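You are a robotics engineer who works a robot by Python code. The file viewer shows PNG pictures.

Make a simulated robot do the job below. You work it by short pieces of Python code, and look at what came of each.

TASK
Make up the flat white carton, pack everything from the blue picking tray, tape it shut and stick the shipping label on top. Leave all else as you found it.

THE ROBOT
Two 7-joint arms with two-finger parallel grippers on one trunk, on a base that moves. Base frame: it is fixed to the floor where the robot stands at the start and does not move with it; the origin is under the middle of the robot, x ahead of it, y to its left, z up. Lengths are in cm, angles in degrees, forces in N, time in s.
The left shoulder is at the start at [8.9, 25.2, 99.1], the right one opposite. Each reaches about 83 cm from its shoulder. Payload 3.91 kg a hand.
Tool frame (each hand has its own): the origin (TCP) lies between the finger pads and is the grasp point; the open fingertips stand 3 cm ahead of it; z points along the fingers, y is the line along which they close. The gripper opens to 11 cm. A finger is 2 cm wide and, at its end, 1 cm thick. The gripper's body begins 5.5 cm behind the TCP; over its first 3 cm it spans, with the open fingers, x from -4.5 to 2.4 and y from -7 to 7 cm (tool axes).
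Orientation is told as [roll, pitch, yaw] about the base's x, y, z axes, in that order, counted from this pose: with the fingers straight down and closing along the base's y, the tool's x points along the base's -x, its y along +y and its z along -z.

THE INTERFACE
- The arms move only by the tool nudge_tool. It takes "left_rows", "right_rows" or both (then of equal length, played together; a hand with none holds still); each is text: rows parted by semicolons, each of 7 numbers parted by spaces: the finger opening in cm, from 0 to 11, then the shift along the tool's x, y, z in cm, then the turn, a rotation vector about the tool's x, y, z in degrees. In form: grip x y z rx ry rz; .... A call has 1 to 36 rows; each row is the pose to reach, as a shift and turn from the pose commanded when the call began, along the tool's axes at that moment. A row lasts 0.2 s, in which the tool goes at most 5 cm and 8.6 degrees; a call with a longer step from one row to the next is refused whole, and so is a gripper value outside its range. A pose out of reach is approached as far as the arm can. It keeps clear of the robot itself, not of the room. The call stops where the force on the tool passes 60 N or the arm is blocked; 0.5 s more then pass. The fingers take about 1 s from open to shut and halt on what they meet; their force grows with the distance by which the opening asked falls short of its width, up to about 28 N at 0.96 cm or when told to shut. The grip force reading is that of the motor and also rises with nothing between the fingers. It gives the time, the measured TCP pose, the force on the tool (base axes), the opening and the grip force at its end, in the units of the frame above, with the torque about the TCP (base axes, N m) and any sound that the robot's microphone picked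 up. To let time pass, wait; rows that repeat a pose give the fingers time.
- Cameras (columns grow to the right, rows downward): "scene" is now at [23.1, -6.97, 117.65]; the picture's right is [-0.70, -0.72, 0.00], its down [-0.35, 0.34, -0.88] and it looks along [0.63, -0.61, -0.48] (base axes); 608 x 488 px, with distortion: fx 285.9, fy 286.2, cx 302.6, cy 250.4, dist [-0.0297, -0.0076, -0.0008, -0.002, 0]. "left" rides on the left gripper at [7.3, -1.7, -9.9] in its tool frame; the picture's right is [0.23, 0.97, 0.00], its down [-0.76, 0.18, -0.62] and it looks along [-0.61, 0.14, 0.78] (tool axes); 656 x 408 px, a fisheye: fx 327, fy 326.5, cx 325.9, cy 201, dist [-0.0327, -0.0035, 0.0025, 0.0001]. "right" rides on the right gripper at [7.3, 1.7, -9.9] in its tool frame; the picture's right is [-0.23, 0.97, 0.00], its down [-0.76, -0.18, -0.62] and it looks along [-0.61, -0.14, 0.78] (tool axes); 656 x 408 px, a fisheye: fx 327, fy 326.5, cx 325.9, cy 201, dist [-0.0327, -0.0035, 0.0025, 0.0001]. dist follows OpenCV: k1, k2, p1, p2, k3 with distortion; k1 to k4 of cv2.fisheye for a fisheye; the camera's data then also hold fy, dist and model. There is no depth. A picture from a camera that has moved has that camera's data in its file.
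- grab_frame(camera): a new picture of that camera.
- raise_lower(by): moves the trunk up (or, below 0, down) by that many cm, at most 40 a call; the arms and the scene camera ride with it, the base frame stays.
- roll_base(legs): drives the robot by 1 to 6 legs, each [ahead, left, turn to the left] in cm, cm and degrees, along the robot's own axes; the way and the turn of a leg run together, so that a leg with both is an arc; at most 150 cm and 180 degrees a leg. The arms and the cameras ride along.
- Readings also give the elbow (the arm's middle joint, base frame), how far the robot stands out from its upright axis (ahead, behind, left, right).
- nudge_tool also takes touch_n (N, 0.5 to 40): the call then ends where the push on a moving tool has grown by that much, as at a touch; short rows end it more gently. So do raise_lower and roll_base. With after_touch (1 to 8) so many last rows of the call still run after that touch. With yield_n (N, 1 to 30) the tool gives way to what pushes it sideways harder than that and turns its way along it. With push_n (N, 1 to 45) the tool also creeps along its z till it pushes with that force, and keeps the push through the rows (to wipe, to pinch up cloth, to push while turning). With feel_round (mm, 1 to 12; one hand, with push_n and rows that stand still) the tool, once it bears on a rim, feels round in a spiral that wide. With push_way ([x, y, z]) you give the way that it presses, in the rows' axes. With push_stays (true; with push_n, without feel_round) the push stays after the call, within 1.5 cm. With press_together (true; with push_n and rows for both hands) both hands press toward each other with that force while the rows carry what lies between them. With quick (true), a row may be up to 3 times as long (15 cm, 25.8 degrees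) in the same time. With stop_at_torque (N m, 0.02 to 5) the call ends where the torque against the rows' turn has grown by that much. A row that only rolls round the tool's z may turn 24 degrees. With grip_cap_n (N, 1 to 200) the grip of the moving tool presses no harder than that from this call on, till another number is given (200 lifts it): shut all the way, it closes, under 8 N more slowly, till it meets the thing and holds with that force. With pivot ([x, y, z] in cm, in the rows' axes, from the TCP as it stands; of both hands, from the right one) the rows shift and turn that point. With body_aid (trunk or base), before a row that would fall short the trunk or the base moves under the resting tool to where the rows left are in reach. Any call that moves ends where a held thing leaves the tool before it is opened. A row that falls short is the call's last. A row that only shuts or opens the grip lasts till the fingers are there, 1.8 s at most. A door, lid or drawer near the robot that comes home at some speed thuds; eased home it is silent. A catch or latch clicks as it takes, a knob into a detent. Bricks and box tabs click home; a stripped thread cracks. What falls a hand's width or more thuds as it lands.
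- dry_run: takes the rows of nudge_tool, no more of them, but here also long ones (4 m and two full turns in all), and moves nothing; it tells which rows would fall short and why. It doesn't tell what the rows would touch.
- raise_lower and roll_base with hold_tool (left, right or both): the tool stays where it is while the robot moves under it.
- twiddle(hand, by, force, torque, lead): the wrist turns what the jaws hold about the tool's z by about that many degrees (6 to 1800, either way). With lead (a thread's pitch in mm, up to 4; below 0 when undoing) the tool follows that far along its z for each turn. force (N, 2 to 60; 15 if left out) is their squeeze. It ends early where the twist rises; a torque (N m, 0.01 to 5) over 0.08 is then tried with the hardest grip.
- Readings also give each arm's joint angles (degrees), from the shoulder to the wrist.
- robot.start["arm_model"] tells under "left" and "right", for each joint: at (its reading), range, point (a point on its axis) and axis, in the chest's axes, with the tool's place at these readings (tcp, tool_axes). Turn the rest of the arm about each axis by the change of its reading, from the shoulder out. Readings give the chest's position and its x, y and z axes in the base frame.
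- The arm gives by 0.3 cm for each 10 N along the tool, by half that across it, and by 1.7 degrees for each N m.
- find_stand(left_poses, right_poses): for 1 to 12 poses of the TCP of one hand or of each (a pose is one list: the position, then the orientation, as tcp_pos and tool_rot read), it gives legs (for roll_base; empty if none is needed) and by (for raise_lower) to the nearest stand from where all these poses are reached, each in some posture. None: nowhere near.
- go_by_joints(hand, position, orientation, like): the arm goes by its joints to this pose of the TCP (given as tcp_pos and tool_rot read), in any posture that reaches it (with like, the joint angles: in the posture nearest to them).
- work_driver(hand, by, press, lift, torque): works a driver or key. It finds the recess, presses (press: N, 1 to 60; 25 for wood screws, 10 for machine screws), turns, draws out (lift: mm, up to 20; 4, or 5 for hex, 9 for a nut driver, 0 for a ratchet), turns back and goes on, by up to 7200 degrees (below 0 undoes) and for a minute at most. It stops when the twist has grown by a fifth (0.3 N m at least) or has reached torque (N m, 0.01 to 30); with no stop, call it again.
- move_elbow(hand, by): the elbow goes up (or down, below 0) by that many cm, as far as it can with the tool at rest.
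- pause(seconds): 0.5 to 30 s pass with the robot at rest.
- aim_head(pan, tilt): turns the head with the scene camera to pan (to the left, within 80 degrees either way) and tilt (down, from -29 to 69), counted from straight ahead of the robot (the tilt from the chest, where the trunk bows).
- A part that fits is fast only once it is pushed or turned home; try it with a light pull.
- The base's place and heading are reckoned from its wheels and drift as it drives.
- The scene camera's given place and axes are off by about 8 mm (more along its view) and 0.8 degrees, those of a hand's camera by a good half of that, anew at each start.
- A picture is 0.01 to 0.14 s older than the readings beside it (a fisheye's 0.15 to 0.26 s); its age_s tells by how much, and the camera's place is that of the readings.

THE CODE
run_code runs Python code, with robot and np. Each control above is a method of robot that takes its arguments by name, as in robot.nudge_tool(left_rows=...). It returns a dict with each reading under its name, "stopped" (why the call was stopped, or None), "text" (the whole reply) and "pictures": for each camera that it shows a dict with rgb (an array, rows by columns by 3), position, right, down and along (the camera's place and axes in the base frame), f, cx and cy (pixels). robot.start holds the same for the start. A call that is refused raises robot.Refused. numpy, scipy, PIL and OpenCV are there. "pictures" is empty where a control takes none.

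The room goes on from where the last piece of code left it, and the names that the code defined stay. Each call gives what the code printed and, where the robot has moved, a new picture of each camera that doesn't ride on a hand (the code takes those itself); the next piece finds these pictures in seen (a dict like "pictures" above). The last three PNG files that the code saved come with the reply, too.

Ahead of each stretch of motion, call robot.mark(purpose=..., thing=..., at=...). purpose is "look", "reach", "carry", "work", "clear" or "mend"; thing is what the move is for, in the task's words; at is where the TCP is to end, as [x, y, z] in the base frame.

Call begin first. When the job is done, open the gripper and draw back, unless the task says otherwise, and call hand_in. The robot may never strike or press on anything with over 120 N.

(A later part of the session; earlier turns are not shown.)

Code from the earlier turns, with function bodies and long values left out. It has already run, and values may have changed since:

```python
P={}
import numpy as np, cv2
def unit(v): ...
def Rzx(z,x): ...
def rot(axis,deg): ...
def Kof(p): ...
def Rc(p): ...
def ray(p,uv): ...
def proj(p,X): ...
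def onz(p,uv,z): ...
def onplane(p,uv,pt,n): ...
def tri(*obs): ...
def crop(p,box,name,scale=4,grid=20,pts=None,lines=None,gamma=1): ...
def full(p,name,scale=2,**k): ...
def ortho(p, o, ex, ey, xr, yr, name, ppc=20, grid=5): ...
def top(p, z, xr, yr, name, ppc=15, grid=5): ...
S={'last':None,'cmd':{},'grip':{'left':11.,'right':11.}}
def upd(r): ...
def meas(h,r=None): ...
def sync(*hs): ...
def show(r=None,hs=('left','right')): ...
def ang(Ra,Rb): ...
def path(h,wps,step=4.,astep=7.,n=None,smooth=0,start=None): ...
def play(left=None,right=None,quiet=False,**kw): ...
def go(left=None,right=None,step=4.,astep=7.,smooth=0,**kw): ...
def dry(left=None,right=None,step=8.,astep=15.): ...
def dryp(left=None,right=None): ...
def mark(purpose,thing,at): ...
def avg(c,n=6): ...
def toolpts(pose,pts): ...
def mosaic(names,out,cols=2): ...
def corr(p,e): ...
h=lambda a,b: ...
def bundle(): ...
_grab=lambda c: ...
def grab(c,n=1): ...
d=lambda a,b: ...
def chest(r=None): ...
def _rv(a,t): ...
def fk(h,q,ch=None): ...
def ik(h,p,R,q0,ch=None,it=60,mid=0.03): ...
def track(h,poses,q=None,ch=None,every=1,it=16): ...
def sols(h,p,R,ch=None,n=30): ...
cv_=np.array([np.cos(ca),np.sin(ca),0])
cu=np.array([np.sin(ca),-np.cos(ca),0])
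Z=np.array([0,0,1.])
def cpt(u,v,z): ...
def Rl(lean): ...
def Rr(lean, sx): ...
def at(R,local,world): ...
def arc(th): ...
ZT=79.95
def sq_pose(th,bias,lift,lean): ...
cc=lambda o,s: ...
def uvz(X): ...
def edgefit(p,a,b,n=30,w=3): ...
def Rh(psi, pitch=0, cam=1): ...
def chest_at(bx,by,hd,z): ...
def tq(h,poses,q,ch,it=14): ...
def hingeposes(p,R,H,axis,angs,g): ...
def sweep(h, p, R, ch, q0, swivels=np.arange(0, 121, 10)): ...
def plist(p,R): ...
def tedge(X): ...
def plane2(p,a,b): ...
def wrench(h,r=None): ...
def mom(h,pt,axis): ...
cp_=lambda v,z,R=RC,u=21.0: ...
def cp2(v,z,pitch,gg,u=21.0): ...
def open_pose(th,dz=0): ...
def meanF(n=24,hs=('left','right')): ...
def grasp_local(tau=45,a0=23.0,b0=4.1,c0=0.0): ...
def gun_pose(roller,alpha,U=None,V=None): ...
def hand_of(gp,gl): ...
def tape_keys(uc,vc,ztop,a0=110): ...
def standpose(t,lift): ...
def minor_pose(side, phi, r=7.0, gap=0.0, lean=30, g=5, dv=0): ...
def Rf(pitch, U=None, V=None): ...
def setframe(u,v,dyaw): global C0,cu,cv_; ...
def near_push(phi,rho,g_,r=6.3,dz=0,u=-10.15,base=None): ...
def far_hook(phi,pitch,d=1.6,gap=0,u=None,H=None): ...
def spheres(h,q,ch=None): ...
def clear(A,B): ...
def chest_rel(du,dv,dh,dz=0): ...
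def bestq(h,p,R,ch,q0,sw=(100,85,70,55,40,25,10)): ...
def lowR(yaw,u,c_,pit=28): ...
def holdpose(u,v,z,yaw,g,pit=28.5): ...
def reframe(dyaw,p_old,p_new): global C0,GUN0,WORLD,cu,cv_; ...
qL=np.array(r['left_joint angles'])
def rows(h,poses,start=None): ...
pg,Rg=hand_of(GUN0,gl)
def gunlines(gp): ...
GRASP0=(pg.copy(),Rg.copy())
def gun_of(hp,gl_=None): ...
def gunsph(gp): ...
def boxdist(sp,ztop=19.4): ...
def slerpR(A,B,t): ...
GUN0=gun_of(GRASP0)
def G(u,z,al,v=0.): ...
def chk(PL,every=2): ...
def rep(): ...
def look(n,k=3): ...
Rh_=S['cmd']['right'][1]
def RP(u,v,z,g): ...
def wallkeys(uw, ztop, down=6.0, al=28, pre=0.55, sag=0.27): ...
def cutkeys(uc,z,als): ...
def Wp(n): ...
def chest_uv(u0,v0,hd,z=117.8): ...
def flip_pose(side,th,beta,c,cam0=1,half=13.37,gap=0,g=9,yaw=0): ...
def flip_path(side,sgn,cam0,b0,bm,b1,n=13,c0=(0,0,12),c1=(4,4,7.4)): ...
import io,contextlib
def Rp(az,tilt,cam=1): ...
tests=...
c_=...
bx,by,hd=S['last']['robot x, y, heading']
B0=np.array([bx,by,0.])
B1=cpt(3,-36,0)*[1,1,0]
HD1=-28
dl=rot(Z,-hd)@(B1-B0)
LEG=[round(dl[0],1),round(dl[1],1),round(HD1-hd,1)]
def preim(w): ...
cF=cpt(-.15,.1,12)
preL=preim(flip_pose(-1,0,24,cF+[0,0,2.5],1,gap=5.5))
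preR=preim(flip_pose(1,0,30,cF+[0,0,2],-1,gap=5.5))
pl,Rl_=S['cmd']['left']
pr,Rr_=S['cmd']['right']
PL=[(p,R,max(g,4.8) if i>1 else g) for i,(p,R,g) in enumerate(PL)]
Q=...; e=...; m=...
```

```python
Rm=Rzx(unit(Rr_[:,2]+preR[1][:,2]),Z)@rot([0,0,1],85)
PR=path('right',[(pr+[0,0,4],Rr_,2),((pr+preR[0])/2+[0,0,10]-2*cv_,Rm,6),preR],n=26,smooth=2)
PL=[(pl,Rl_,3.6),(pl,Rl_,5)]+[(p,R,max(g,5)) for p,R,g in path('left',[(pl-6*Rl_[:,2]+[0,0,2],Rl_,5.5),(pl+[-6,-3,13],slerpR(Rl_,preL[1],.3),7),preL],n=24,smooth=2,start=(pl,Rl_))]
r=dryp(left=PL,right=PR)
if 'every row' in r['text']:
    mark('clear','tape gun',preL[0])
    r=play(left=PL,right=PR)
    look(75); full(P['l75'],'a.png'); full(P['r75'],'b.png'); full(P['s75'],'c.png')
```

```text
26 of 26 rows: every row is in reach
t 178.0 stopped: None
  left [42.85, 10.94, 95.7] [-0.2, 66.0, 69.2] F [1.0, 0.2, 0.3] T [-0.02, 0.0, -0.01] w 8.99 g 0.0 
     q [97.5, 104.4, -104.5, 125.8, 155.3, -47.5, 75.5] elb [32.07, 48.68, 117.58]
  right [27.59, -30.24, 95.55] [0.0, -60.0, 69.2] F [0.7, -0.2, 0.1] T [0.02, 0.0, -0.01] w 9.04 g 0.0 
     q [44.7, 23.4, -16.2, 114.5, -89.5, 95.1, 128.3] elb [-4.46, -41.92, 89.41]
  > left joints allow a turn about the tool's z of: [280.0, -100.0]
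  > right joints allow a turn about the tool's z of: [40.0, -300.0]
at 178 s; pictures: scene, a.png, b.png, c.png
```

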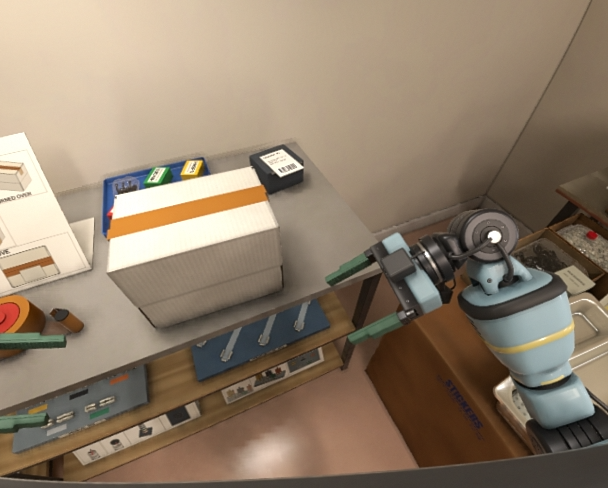

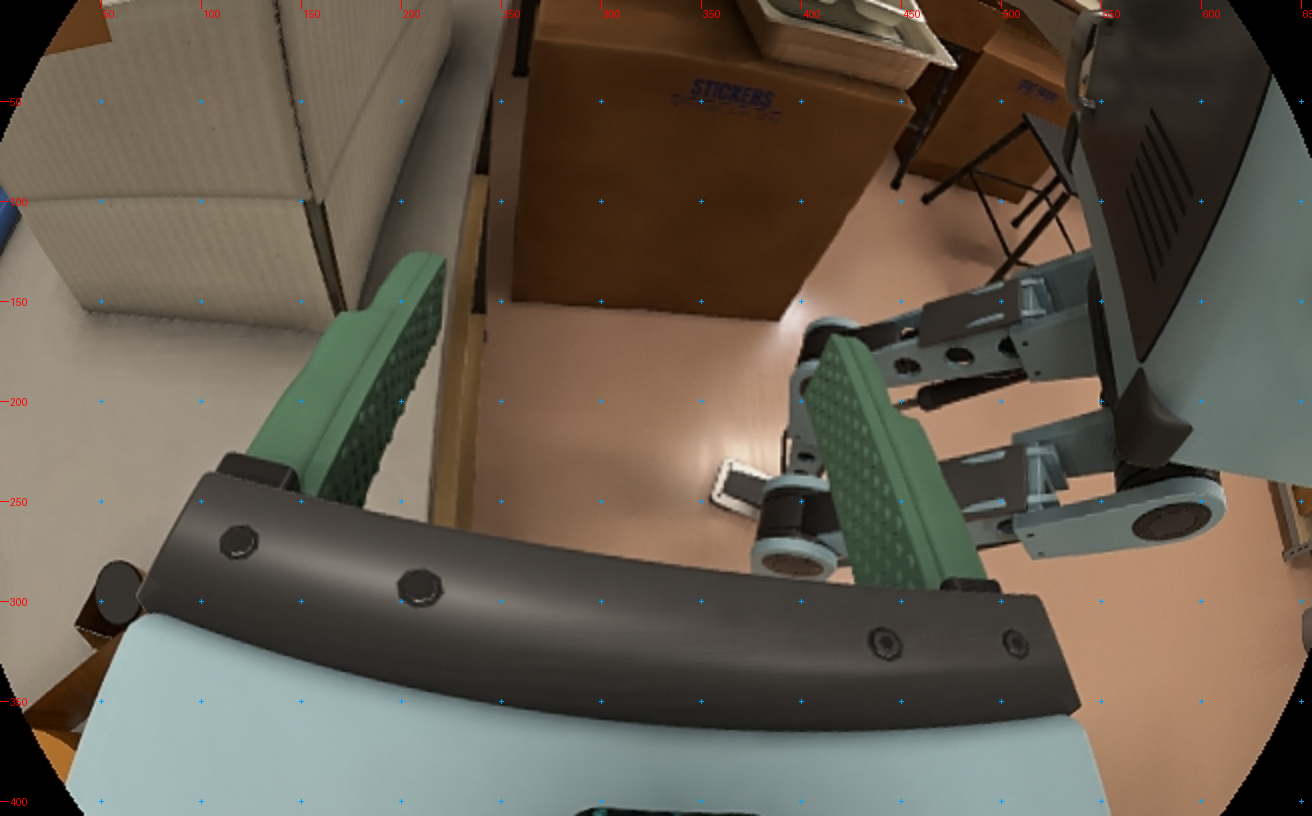

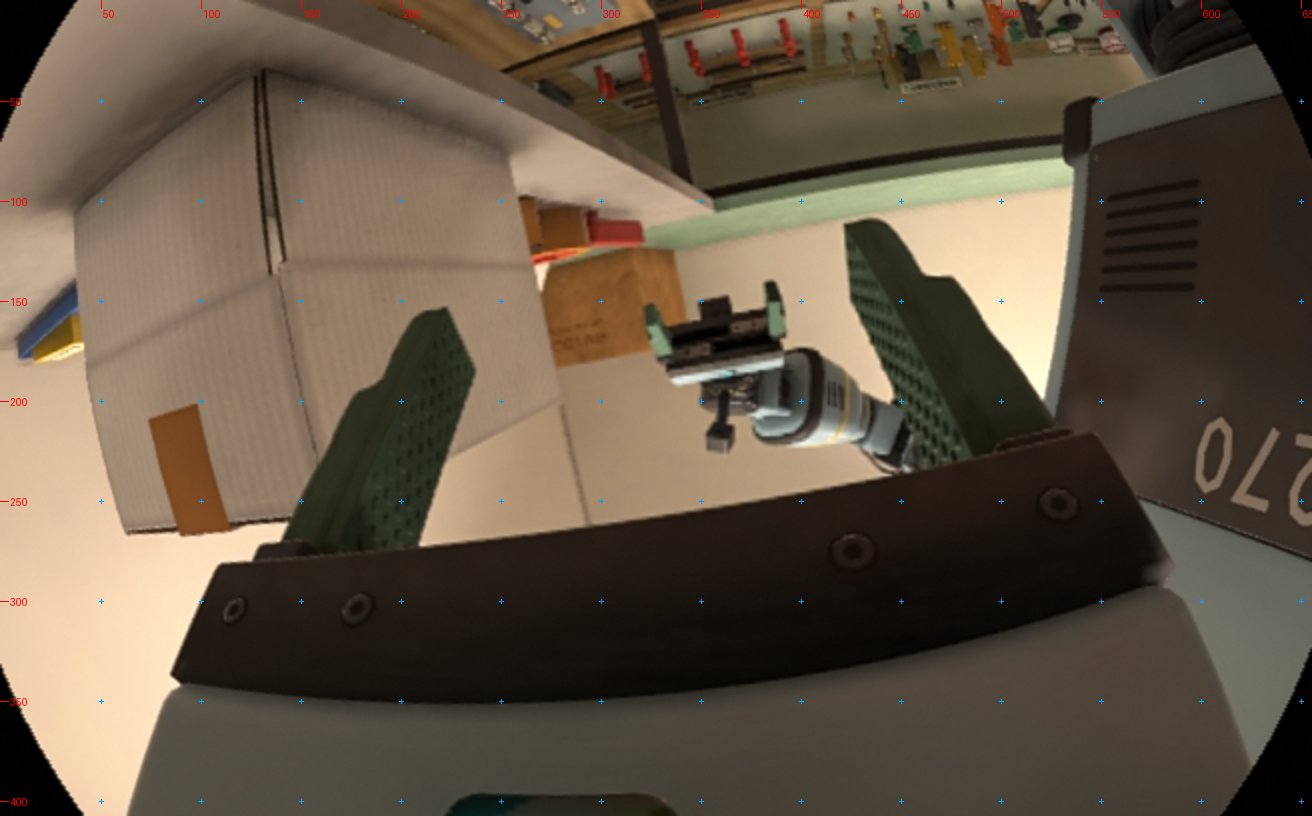

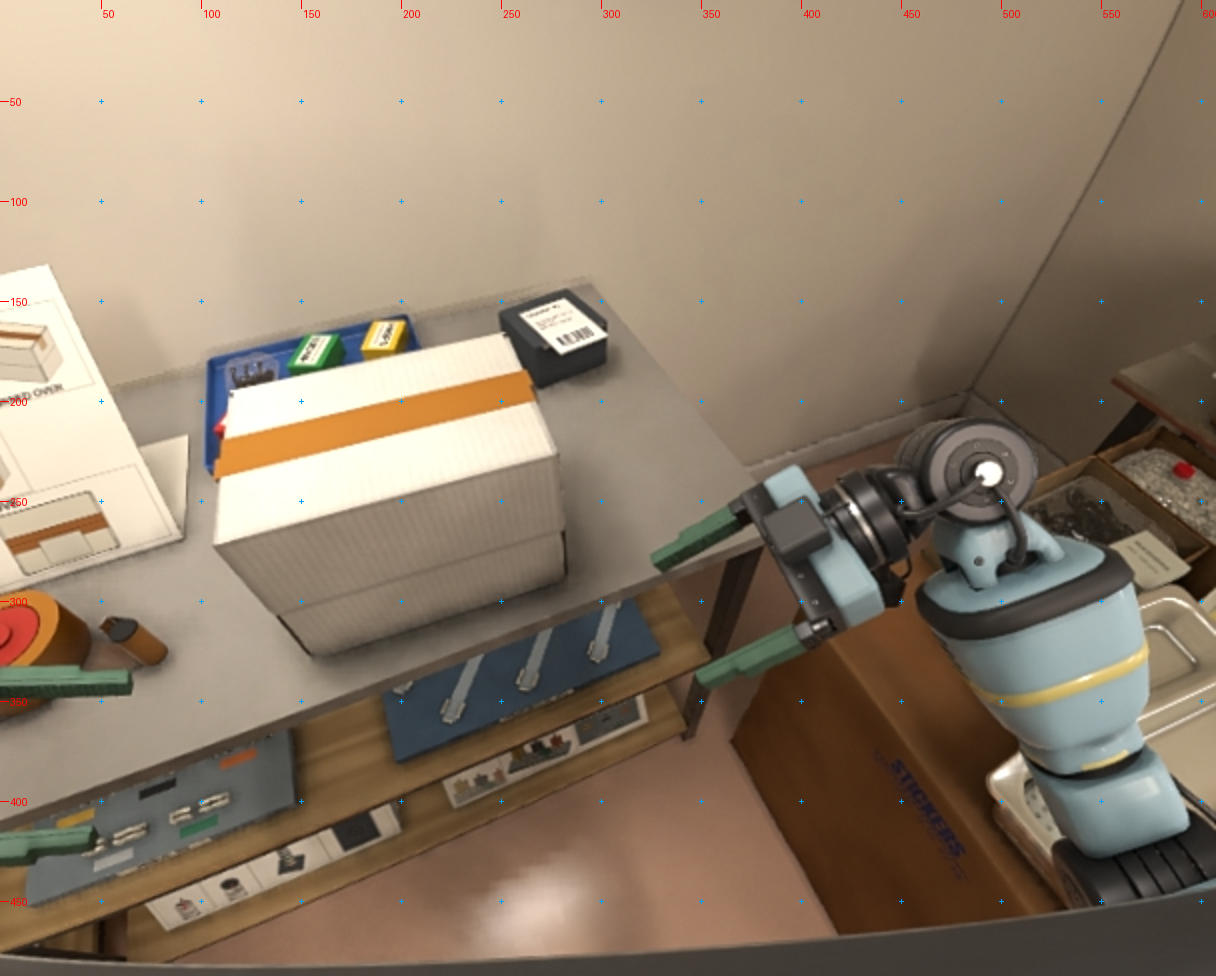

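```python
print('toe',uvz(onz(P['l75'],(356,245),2)), 'shelf edge',uvz(onz(P['s75'],(200,407),18)))
print('tape end R',[uvz(onplane(P['r75'],uv,cpt(13.25,0,0),cu)) for uv in ((74,210),(98,202),(90,267),(114,264))])
print('tape end L',[uvz(onplane(P['l75'],uv,cpt(-13.5,0,0),cu)) for uv in ((55,20),(22,27))])
mark('reach','carton',flip_pose(-1,0,24,cF+[0,0,2.5],1,gap=5.5)[0])
r=upd(robot.roll_base(legs=[[float(x) for x in LEG]])); sync(); show(); print(r['robot x, y, heading'],B1,r['chest position'],r['stands out'])
for h_ in ('left','right'): print(uvz(toolpts(meas(h_),[[0,0,3]])[0]))
look(76)
def boxlines(u=0,v=0,yaw=0,zs=(0,9.2,19.35),hl=13.37,hw=9.12):
    U=rot(Z,yaw)@cu; V=rot(Z,yaw)@cv_; c=cpt(u,v,0); cs=[c+a*hl*U+b*hw*V for a,b in ((-1,-1),(1,-1),(1,1),(-1,1))]; L=[]
    for z in zs: L+=[(cs[i]+z*Z,cs[(i+1)%4]+z*Z) for i in range(4)]
    return L+[(x+zs[0]*Z,x+zs[-1]*Z) for x in cs]
BL=boxlines(-.15,.1)
full(P['l76'],'a.png',lines=BL+gunlines(GUN0)); full(P['r76'],'b.png',lines=BL); full(P['s76'],'c.png',lines=BL+gunlines(GUN0))
```

```text
toe [  8.65 -51.43 -77.95] shelf edge [-21.2   -7.13 -61.95]
tape end R [array([13.25,  2.38, 13.53]), array([13.25, -2.44, 13.54]), array([13.25,  2.29, 19.42]), array([13.25, -2.32, 19.29])]
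tape end L [array([-13.5 ,  -2.49,  17.88]), array([-13.5 ,   1.1 ,  17.95])]
t 183.9 stopped: stopped in leg 1: the robot was blocked (the scanner: something stands in the base's way); the commanded pose is now the measured one
  left [59.32, 5.4, 95.58] [0.2, 66.0, 73.9] F [0.4, 0.3, -0.4] T [0.03, 0.01, 0.01] w 8.99 g 0.0 
     q [97.5, 104.4, -104.5, 125.7, 155.3, -47.5, 75.5] elb [45.97, 42.27, 117.56]
  right [47.4, -36.67, 95.38] [0.5, -60.0, 73.4] F [-0.1, 0.7, 0.1] T [0.03, -0.02, -0.02] w 9.04 g 0.1 
     q [44.6, 23.4, -16.2, 114.5, -89.5, 95.1, 128.3] elb [16.49, -51.51, 89.2]
  > stops so far: 1
  > stopped in leg 1: the robot was blocked (the scanner: something stands in the base's way); the commanded pose is now the measured one
[17.61, -8.77, -28.8] [ 20.73 -11.14   0.  ] [20.71, -10.5, 117.71] [49.2, 28.0, 64.7, 44.7]
[-20.26  -3.09  14.41]
[18.13 -3.57 13.93]
at 184 s; pictures: scene, a.png, b.png, c.png
```

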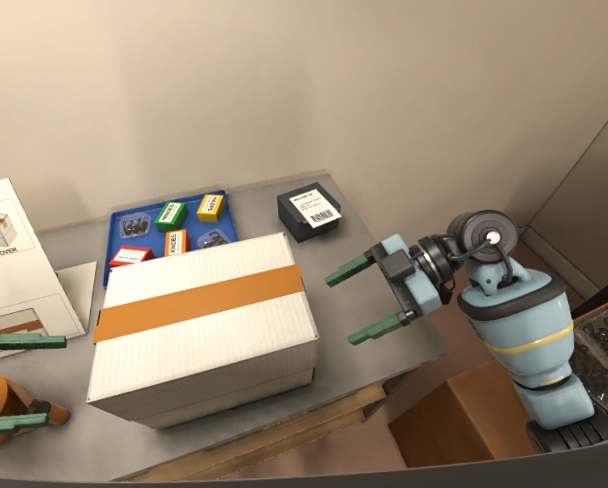

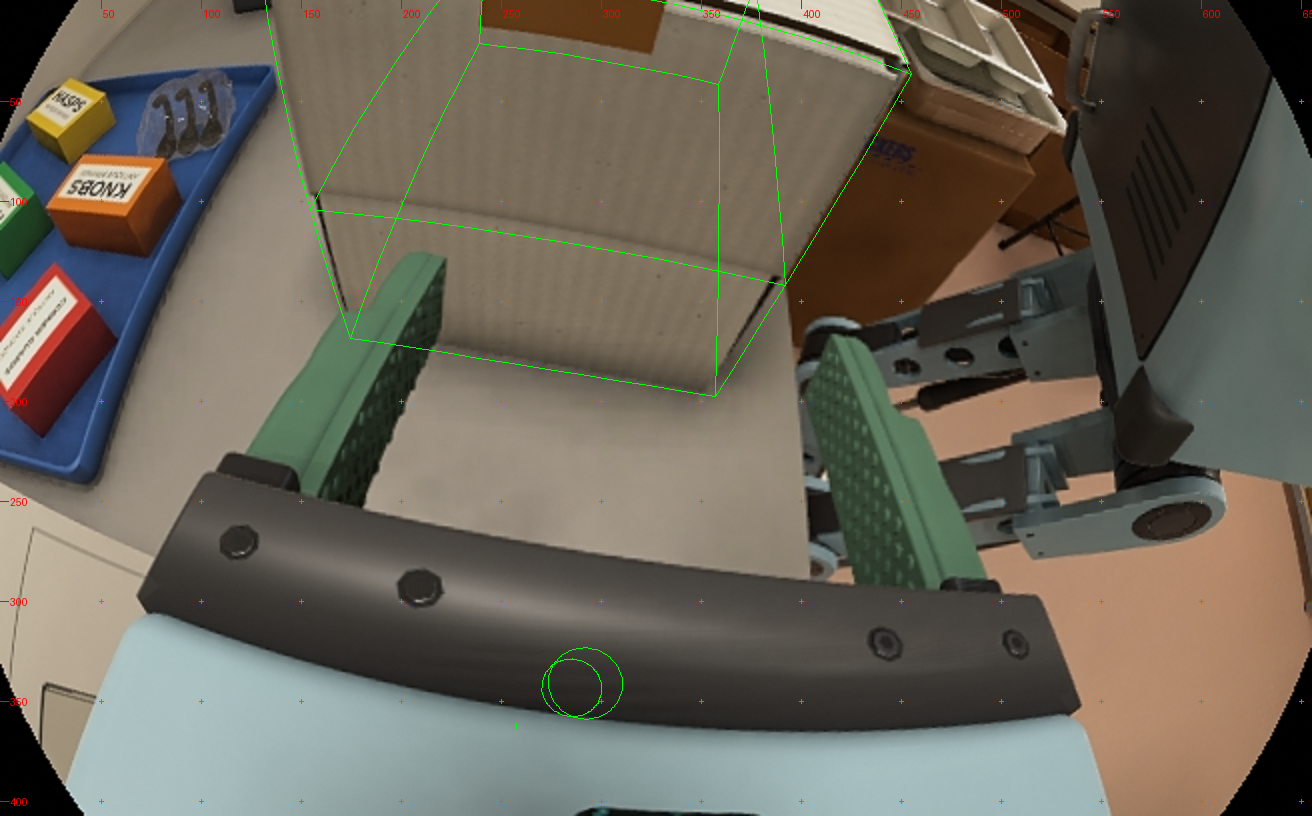

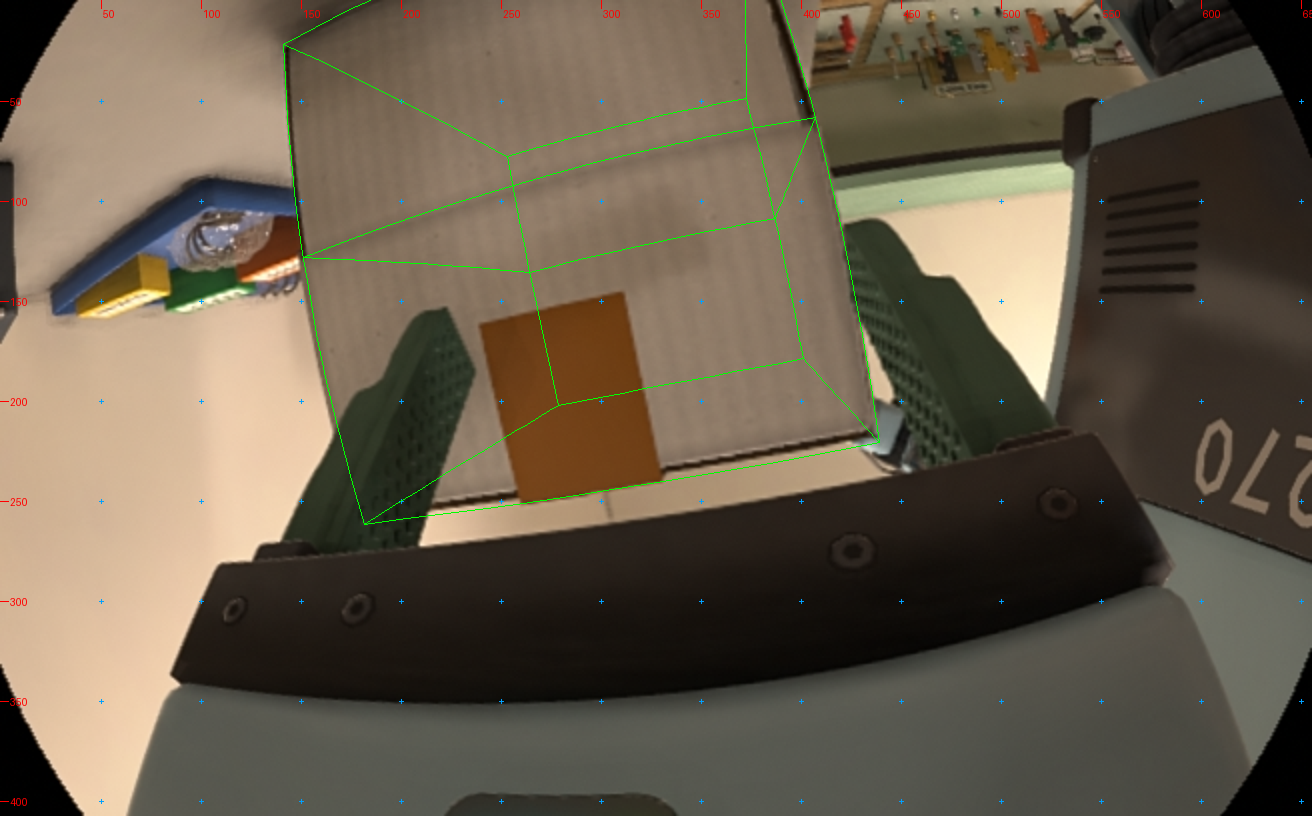

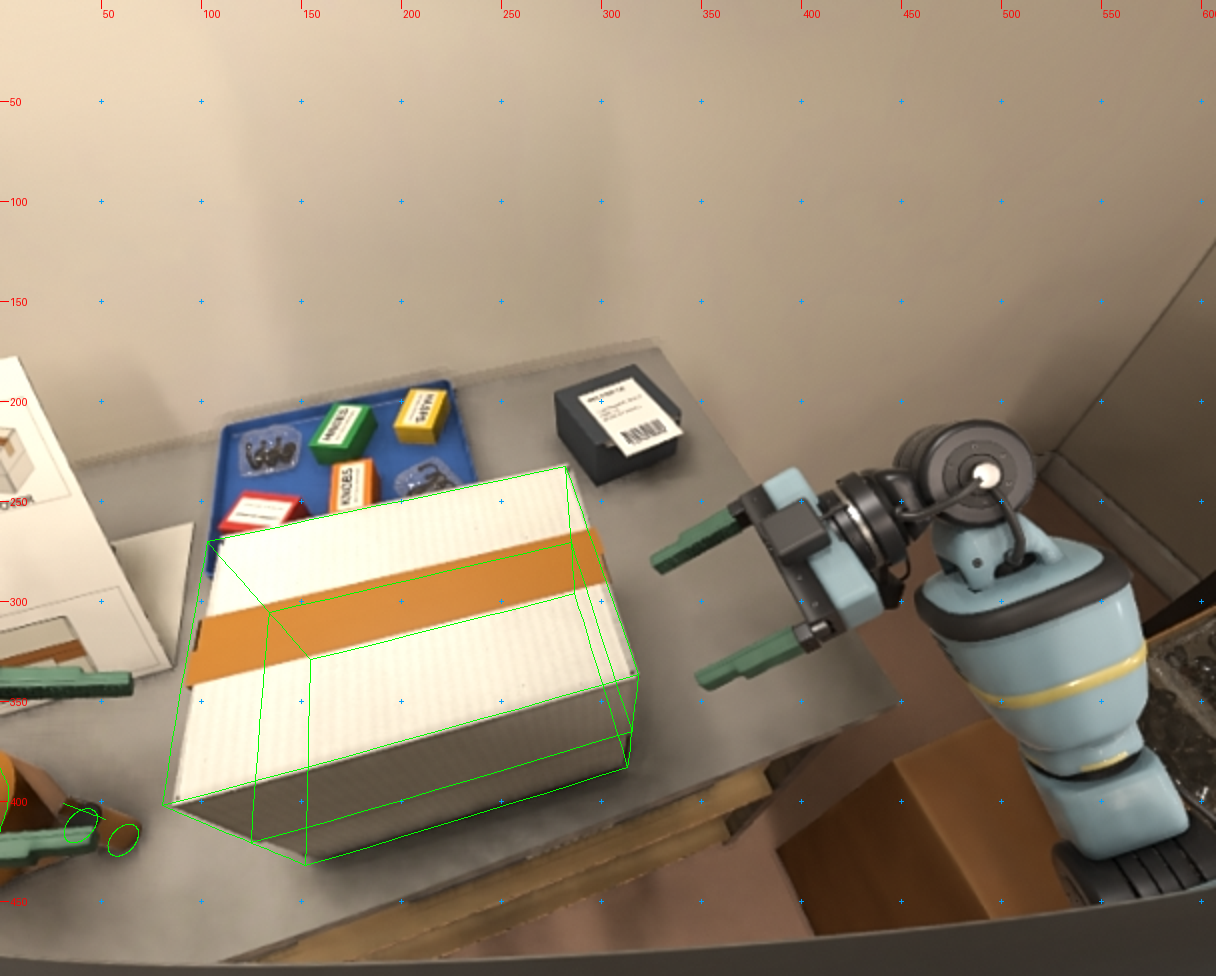

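```python
crop(P['l76'],(220,0,470,70),'a.png',scale=5,grid=10,gamma=.7)
crop(P['l75'],(10,0,110,60),'b.png',scale=8,grid=10,gamma=.7)
X,e=tri((P['l75'],(55.5,20.5)),(P['l76'],(326,27))); print(uvz(X),e)
for uv in ((326,27),(240,14),(331,1),(447,33),(156,95),(388,138)): print(uv,uvz(onplane(P['l76'],uv,cpt(-13.35,0,0),cu)))
ortho(P['l76'],cpt(-13.35,0,0),-cv_,-Z,(-11,11),(-22,-6),'c.png',ppc=50,grid=1)
print(uvz([17.61,-8.77,0]))
```

```text
[-13.21  -2.18  17.55] [0.11 0.11]
(326, 27) [-13.35  -2.17  17.51]
(240, 14) [-13.35   2.58  17.51]
(331, 1) [-13.35  -2.07  19.21]
(447, 33) [-13.35  -8.55  19.3 ]
(156, 95) [-13.35   9.    10.04]
(388, 138) [-13.35  -8.63   9.36]
[  1.52 -39.63 -79.95]
at 184 s; pictures: a.png, b.png, c.png
```

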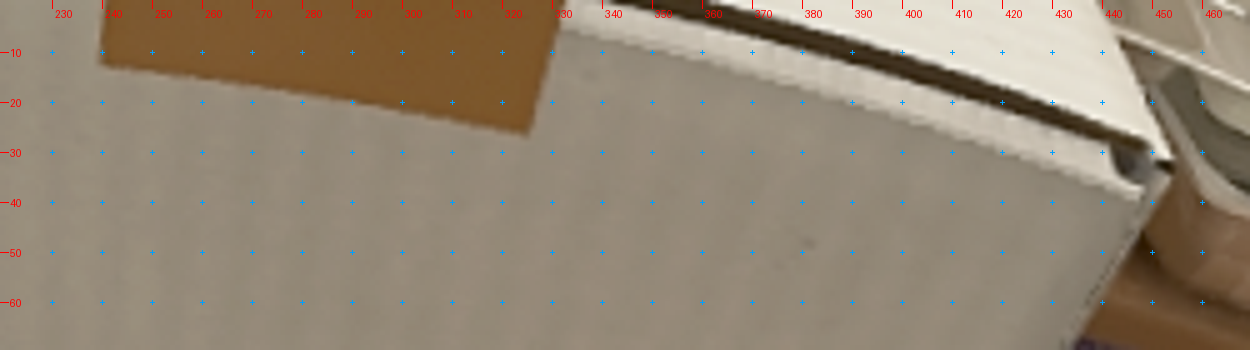

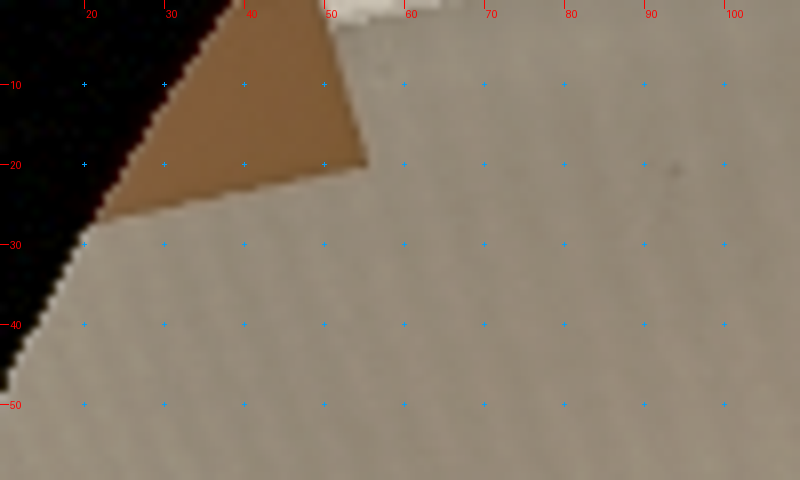

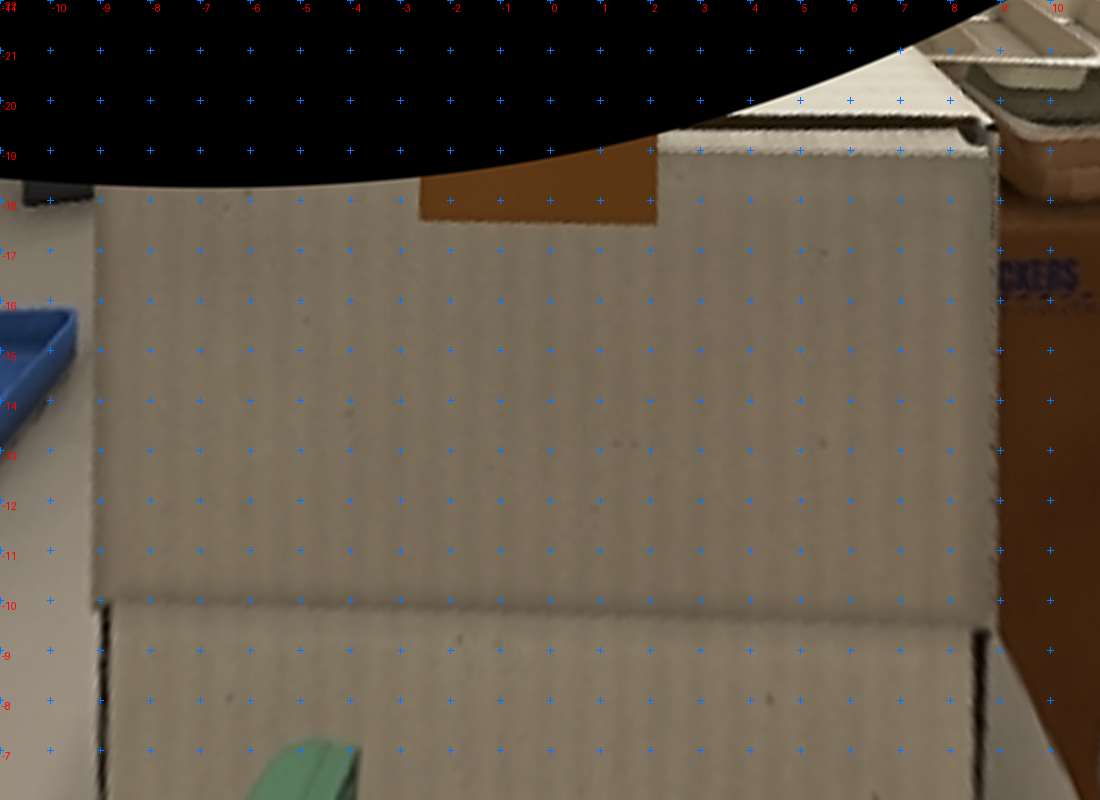

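```python
bx,by,hd=S['last']['robot x, y, heading']; Bn=np.array([bx,by,0.]); Bt=np.array([0.9,-0.4,0]); HDt=-33
dl=rot(Z,-hd)@(Bt-Bn); LEG=[round(float(dl[0]),1),round(float(dl[1]),1),round(HDt-hd,1)]; print(LEG)
c_=chest_at(Bt[0],Bt[1],HDt,117.75)
def ride(w): Rz=rot(Z,HDt-hd); return (Bt+Rz@(w[0]-Bn),Rz@w[1])
stR=ride(meas('right')); stL=ride(meas('left')); qR=np.array(S['last']['right_joint angles']); qL=np.array(S['last']['left_joint angles'])
QL=[]; q=np.array([116,-1,-75,75,39,-103,82.])
for k in ((16,15,88),(14.4,15,88),(14.4,19.4,88),(9,20.5,92),(3,20.5,90),(-3,20.5,72)):
    w=G(*k); s,q,c=sweep('left',w[0],w[1],c_,q,[82])[0]; QL.append((q,gun_of(w)))
print(QL[0][0].round(0))
for yaw,pit,u in ((30,32,-2),(40,32,-4),(45,35,-6),(55,35,-7)):
    R=rot(Z,yaw)@Rf(pit)@rot([0,0,1],180); w=(at(R,[1,0,3],cpt(u,-6,19.3)),R,0)
    PR=path('right',[(stR[0]+[0,0,10],slerpR(stR[1],R,.3),5),(w[0]+[0,0,4],R,0),w],start=stR,smooth=1)
    Q,e,m=tq('right',PR,qR,c_); SR=spheres('right',Q[-1],c_)
    print(yaw,pit,u,'err %.1f'%e,Q[-1].round(0),'box',min(boxdist(spheres('right',q,c_)) for q in Q),[('%.1f %s/%s'%clear(spheres('left',q,c_)+gunsph(gp),SR)) for q,gp in QL])
```

```text
[-18.7, -0.7, -4.2]
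[ 118.    1.  -77.   79.   41. -103.   86.]
30 32 -2 err 7.1 [  49.  -19.  -37.  109. -163.   82.  171.] box (np.float64(4.4), 'body') ['2.9 fore13/fore0', '3.2 fore13/fore0', '6.2 fore13/fore0', '5.6 cam/wrist', '4.7 cam/wrist', '5.3 roll/body']
40 32 -4 err 0.4 [  53.  -18.  -36.  105. -162.   81.  171.] box (np.float64(3.7), 'body') ['2.0 fore13/fore0', '2.4 fore13/fore0', '5.6 fore13/fore0', '4.5 cam/wrist', '3.0 roll/body', '3.5 roll/body']
45 35 -6 err 0.5 [  57.  -18.  -38.  100. -157.   82.  171.] box (np.float64(4.1), 'body') ['0.5 fore13/fore0', '0.7 fore13/fore0', '4.0 fore13/fore0', '3.9 cam/wrist', '2.1 cam/fore0', '2.0 roll/body']
55 35 -7 err 0.2 [  65.  -11.  -43.   96. -141.   77.  169.] box (np.float64(4.1), 'body') ['0.1 fore13/fore0', '0.4 fore13/fore0', '3.8 fore13/fore0', '3.3 cam/wrist', '1.3 cam/fore0', '0.6 roll/body']
at 184 s; pictures: none, as the robot has not moved
```

```python
mark('mend','tape on the carton bottom',GRASP0[0])
r=upd(robot.roll_base(legs=[LEG])); sync(); show(); print(r['robot x, y, heading'],r['chest position'])
look(77); full(P['s77'],'c.png',lines=BL+gunlines(GUN0)); full(P['l77'],'a.png',lines=BL+gunlines(GUN0)); full(P['r77'],'b.png',lines=BL)
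```

```text
t 185.8 stopped: None
  left [43.69, 11.69, 95.57] [0.2, 66.0, 69.9] F [-0.1, 0.5, 0.4] T [0.03, 0.01, -0.02] w 8.99 g 0.1 
     q [97.5, 104.4, -104.5, 125.7, 155.3, -47.5, 75.5] elb [32.37, 48.92, 117.47]
  right [28.66, -29.62, 95.34] [0.4, -60.0, 69.5] F [0.1, -0.2, 1.2] T [0.01, -0.04, -0.02] w 9.04 g 0.1 
     q [44.6, 23.4, -16.3, 114.5, -89.5, 95.1, 128.3] elb [-3.33, -41.68, 89.22]
  > stops so far: 1
[1.14, 0.45, -33.0] [3.76, -1.49, 117.78]
at 186 s; pictures: scene, c.png, a.png, b.png
```

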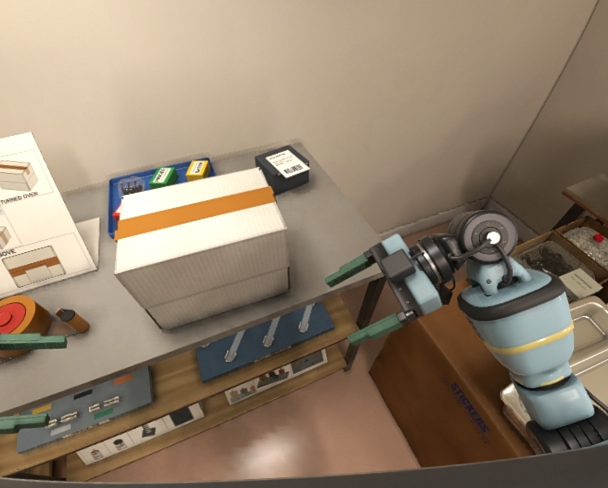

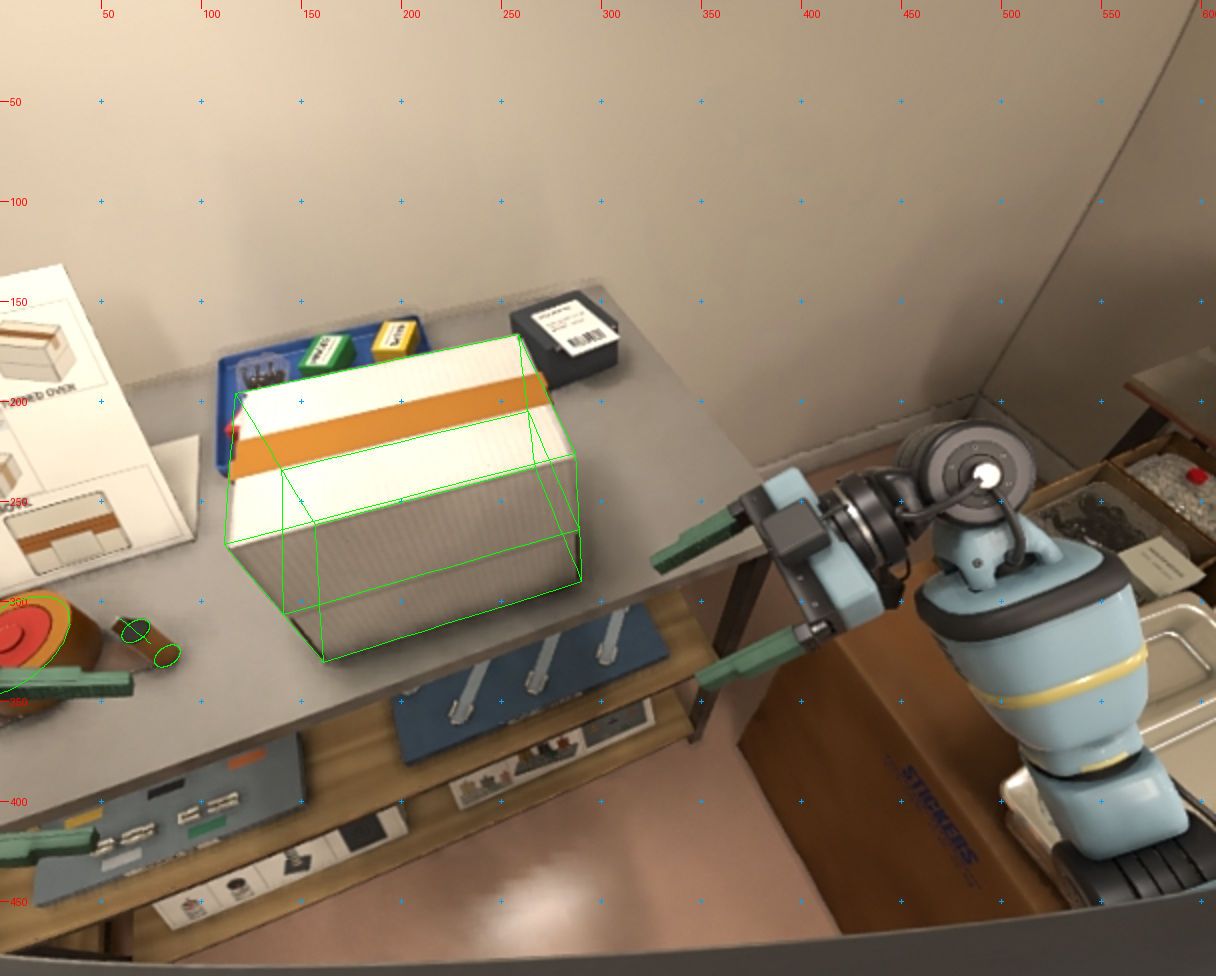

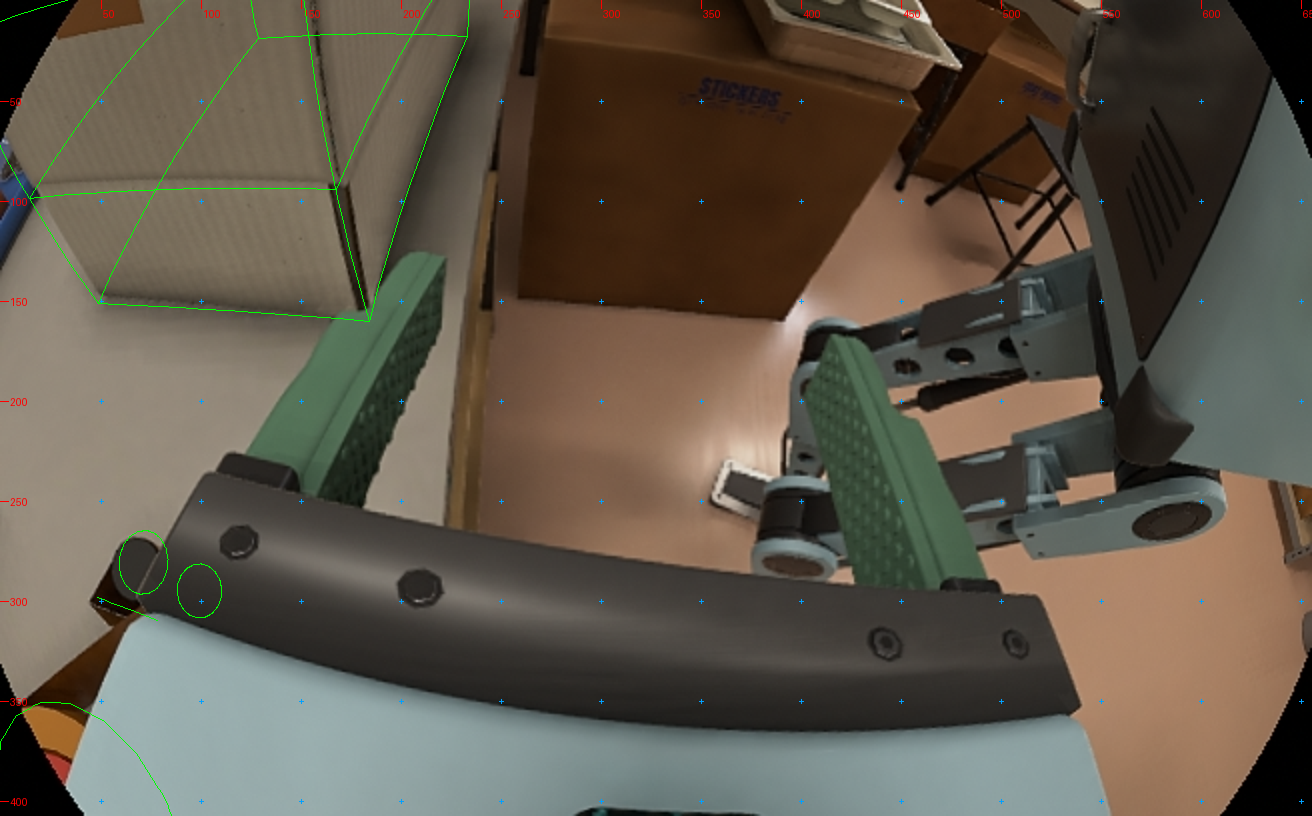

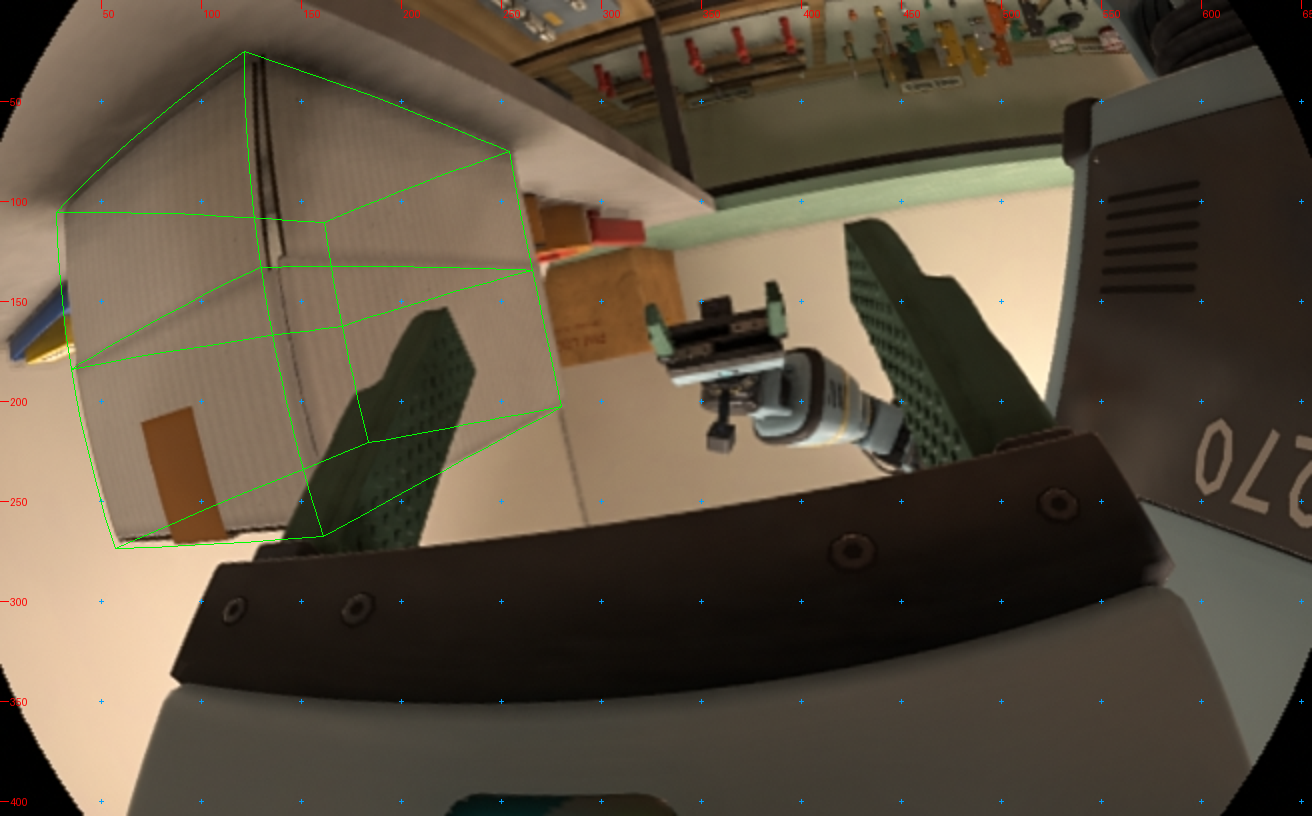

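```python
pl,Rl_=S['cmd']['left']; pr,Rr_=S['cmd']['right']
pg2=np.array([63.7,30.5,83.7])
PL=path('left',[(pg2+[-6,0,13],slerpR(Rl_,Rg,.7),6),(pg2-6.5*Rg[:,2]+[0,0,.8],Rg,5.2)],n=27,smooth=2)
hold=RP(-3.7,-5.6,19.9,2)
Rm=Rzx(unit(Rr_[:,2]+Rh_[:,2]),Z)@rot([0,0,1],85)
PR=path('right',[((pr+hold[0])/2+[0,0,9]-2*cv_,Rm,5),(hold[0]+[0,0,3],Rh_,2),hold],n=27,smooth=2)
Q,e,m=tq('right',PR,np.array(S['last']['right_joint angles']),chest()); print('err %.1f'%e,m.round(0),Q[-1].round(0),'box',min(boxdist(spheres('right',q)) for q in Q),'maxang',max(ang(a[1],b[1]) for a,b in zip(PR,PR[1:])))
print(min(uvz(toolpts(w,[[x,y,3]])[0])[2] for w in PR for x in (-1,1) for y in (-w[2]/2-1,w[2]/2+1) if uvz(toolpts(w,[[x,y,3]])[0])[1]>-10.5 and uvz(toolpts(w,[[x,y,3]])[0])[0]<15))
r=dryp(left=PL,right=PR)
if 'every row' in r['text']:
    mark('mend','tape gun',PL[-1][0])
    r=play(left=PL,right=PR)
    look(78); full(P['l78'],'a.png',lines=gunlines((np.array([61.0,10.7,82.9]),np.eye(3)))); full(P['r78'],'b.png',lines=BL)
```

```text
err 0.0 [65. 32. 56. 18.  6. 27. 47.] [ 103.    9.  -91.  108. -158.   59.   70.] box (np.float64(2.9), 'body') maxang 6.032494842595175
19.89519705504283
27 of 27 rows: every row is in reach
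t 191.8 stopped: None
  left [63.44, 34.79, 89.36] [0.1, 41.2, 90.2] F [-0.6, 0.2, 0.2] T [0.01, 0.02, -0.01] w 5.18 g 0.1 
     q [89.4, 98.5, -95.1, 75.3, 147.6, -65.6, 76.1] elb [35.7, 47.54, 116.97]
  right [49.77, -13.04, 102.12] [0.0, 62.8, -168.1] F [0.9, 1.1, -0.7] T [-0.03, 0.01, -0.02] w 2.04 g 0.1 
     q [82.4, 5.5, -70.4, 108.4, -161.6, 67.7, 46.8] elb [16.3, -39.92, 100.17]
  > left joints allow a turn about the tool's z of: [250.0, -100.0]
  > right joints allow a turn about the tool's z of: [130.0, -300.0]
  > stops so far: 1
at 192 s; pictures: scene, a.png, b.png
```

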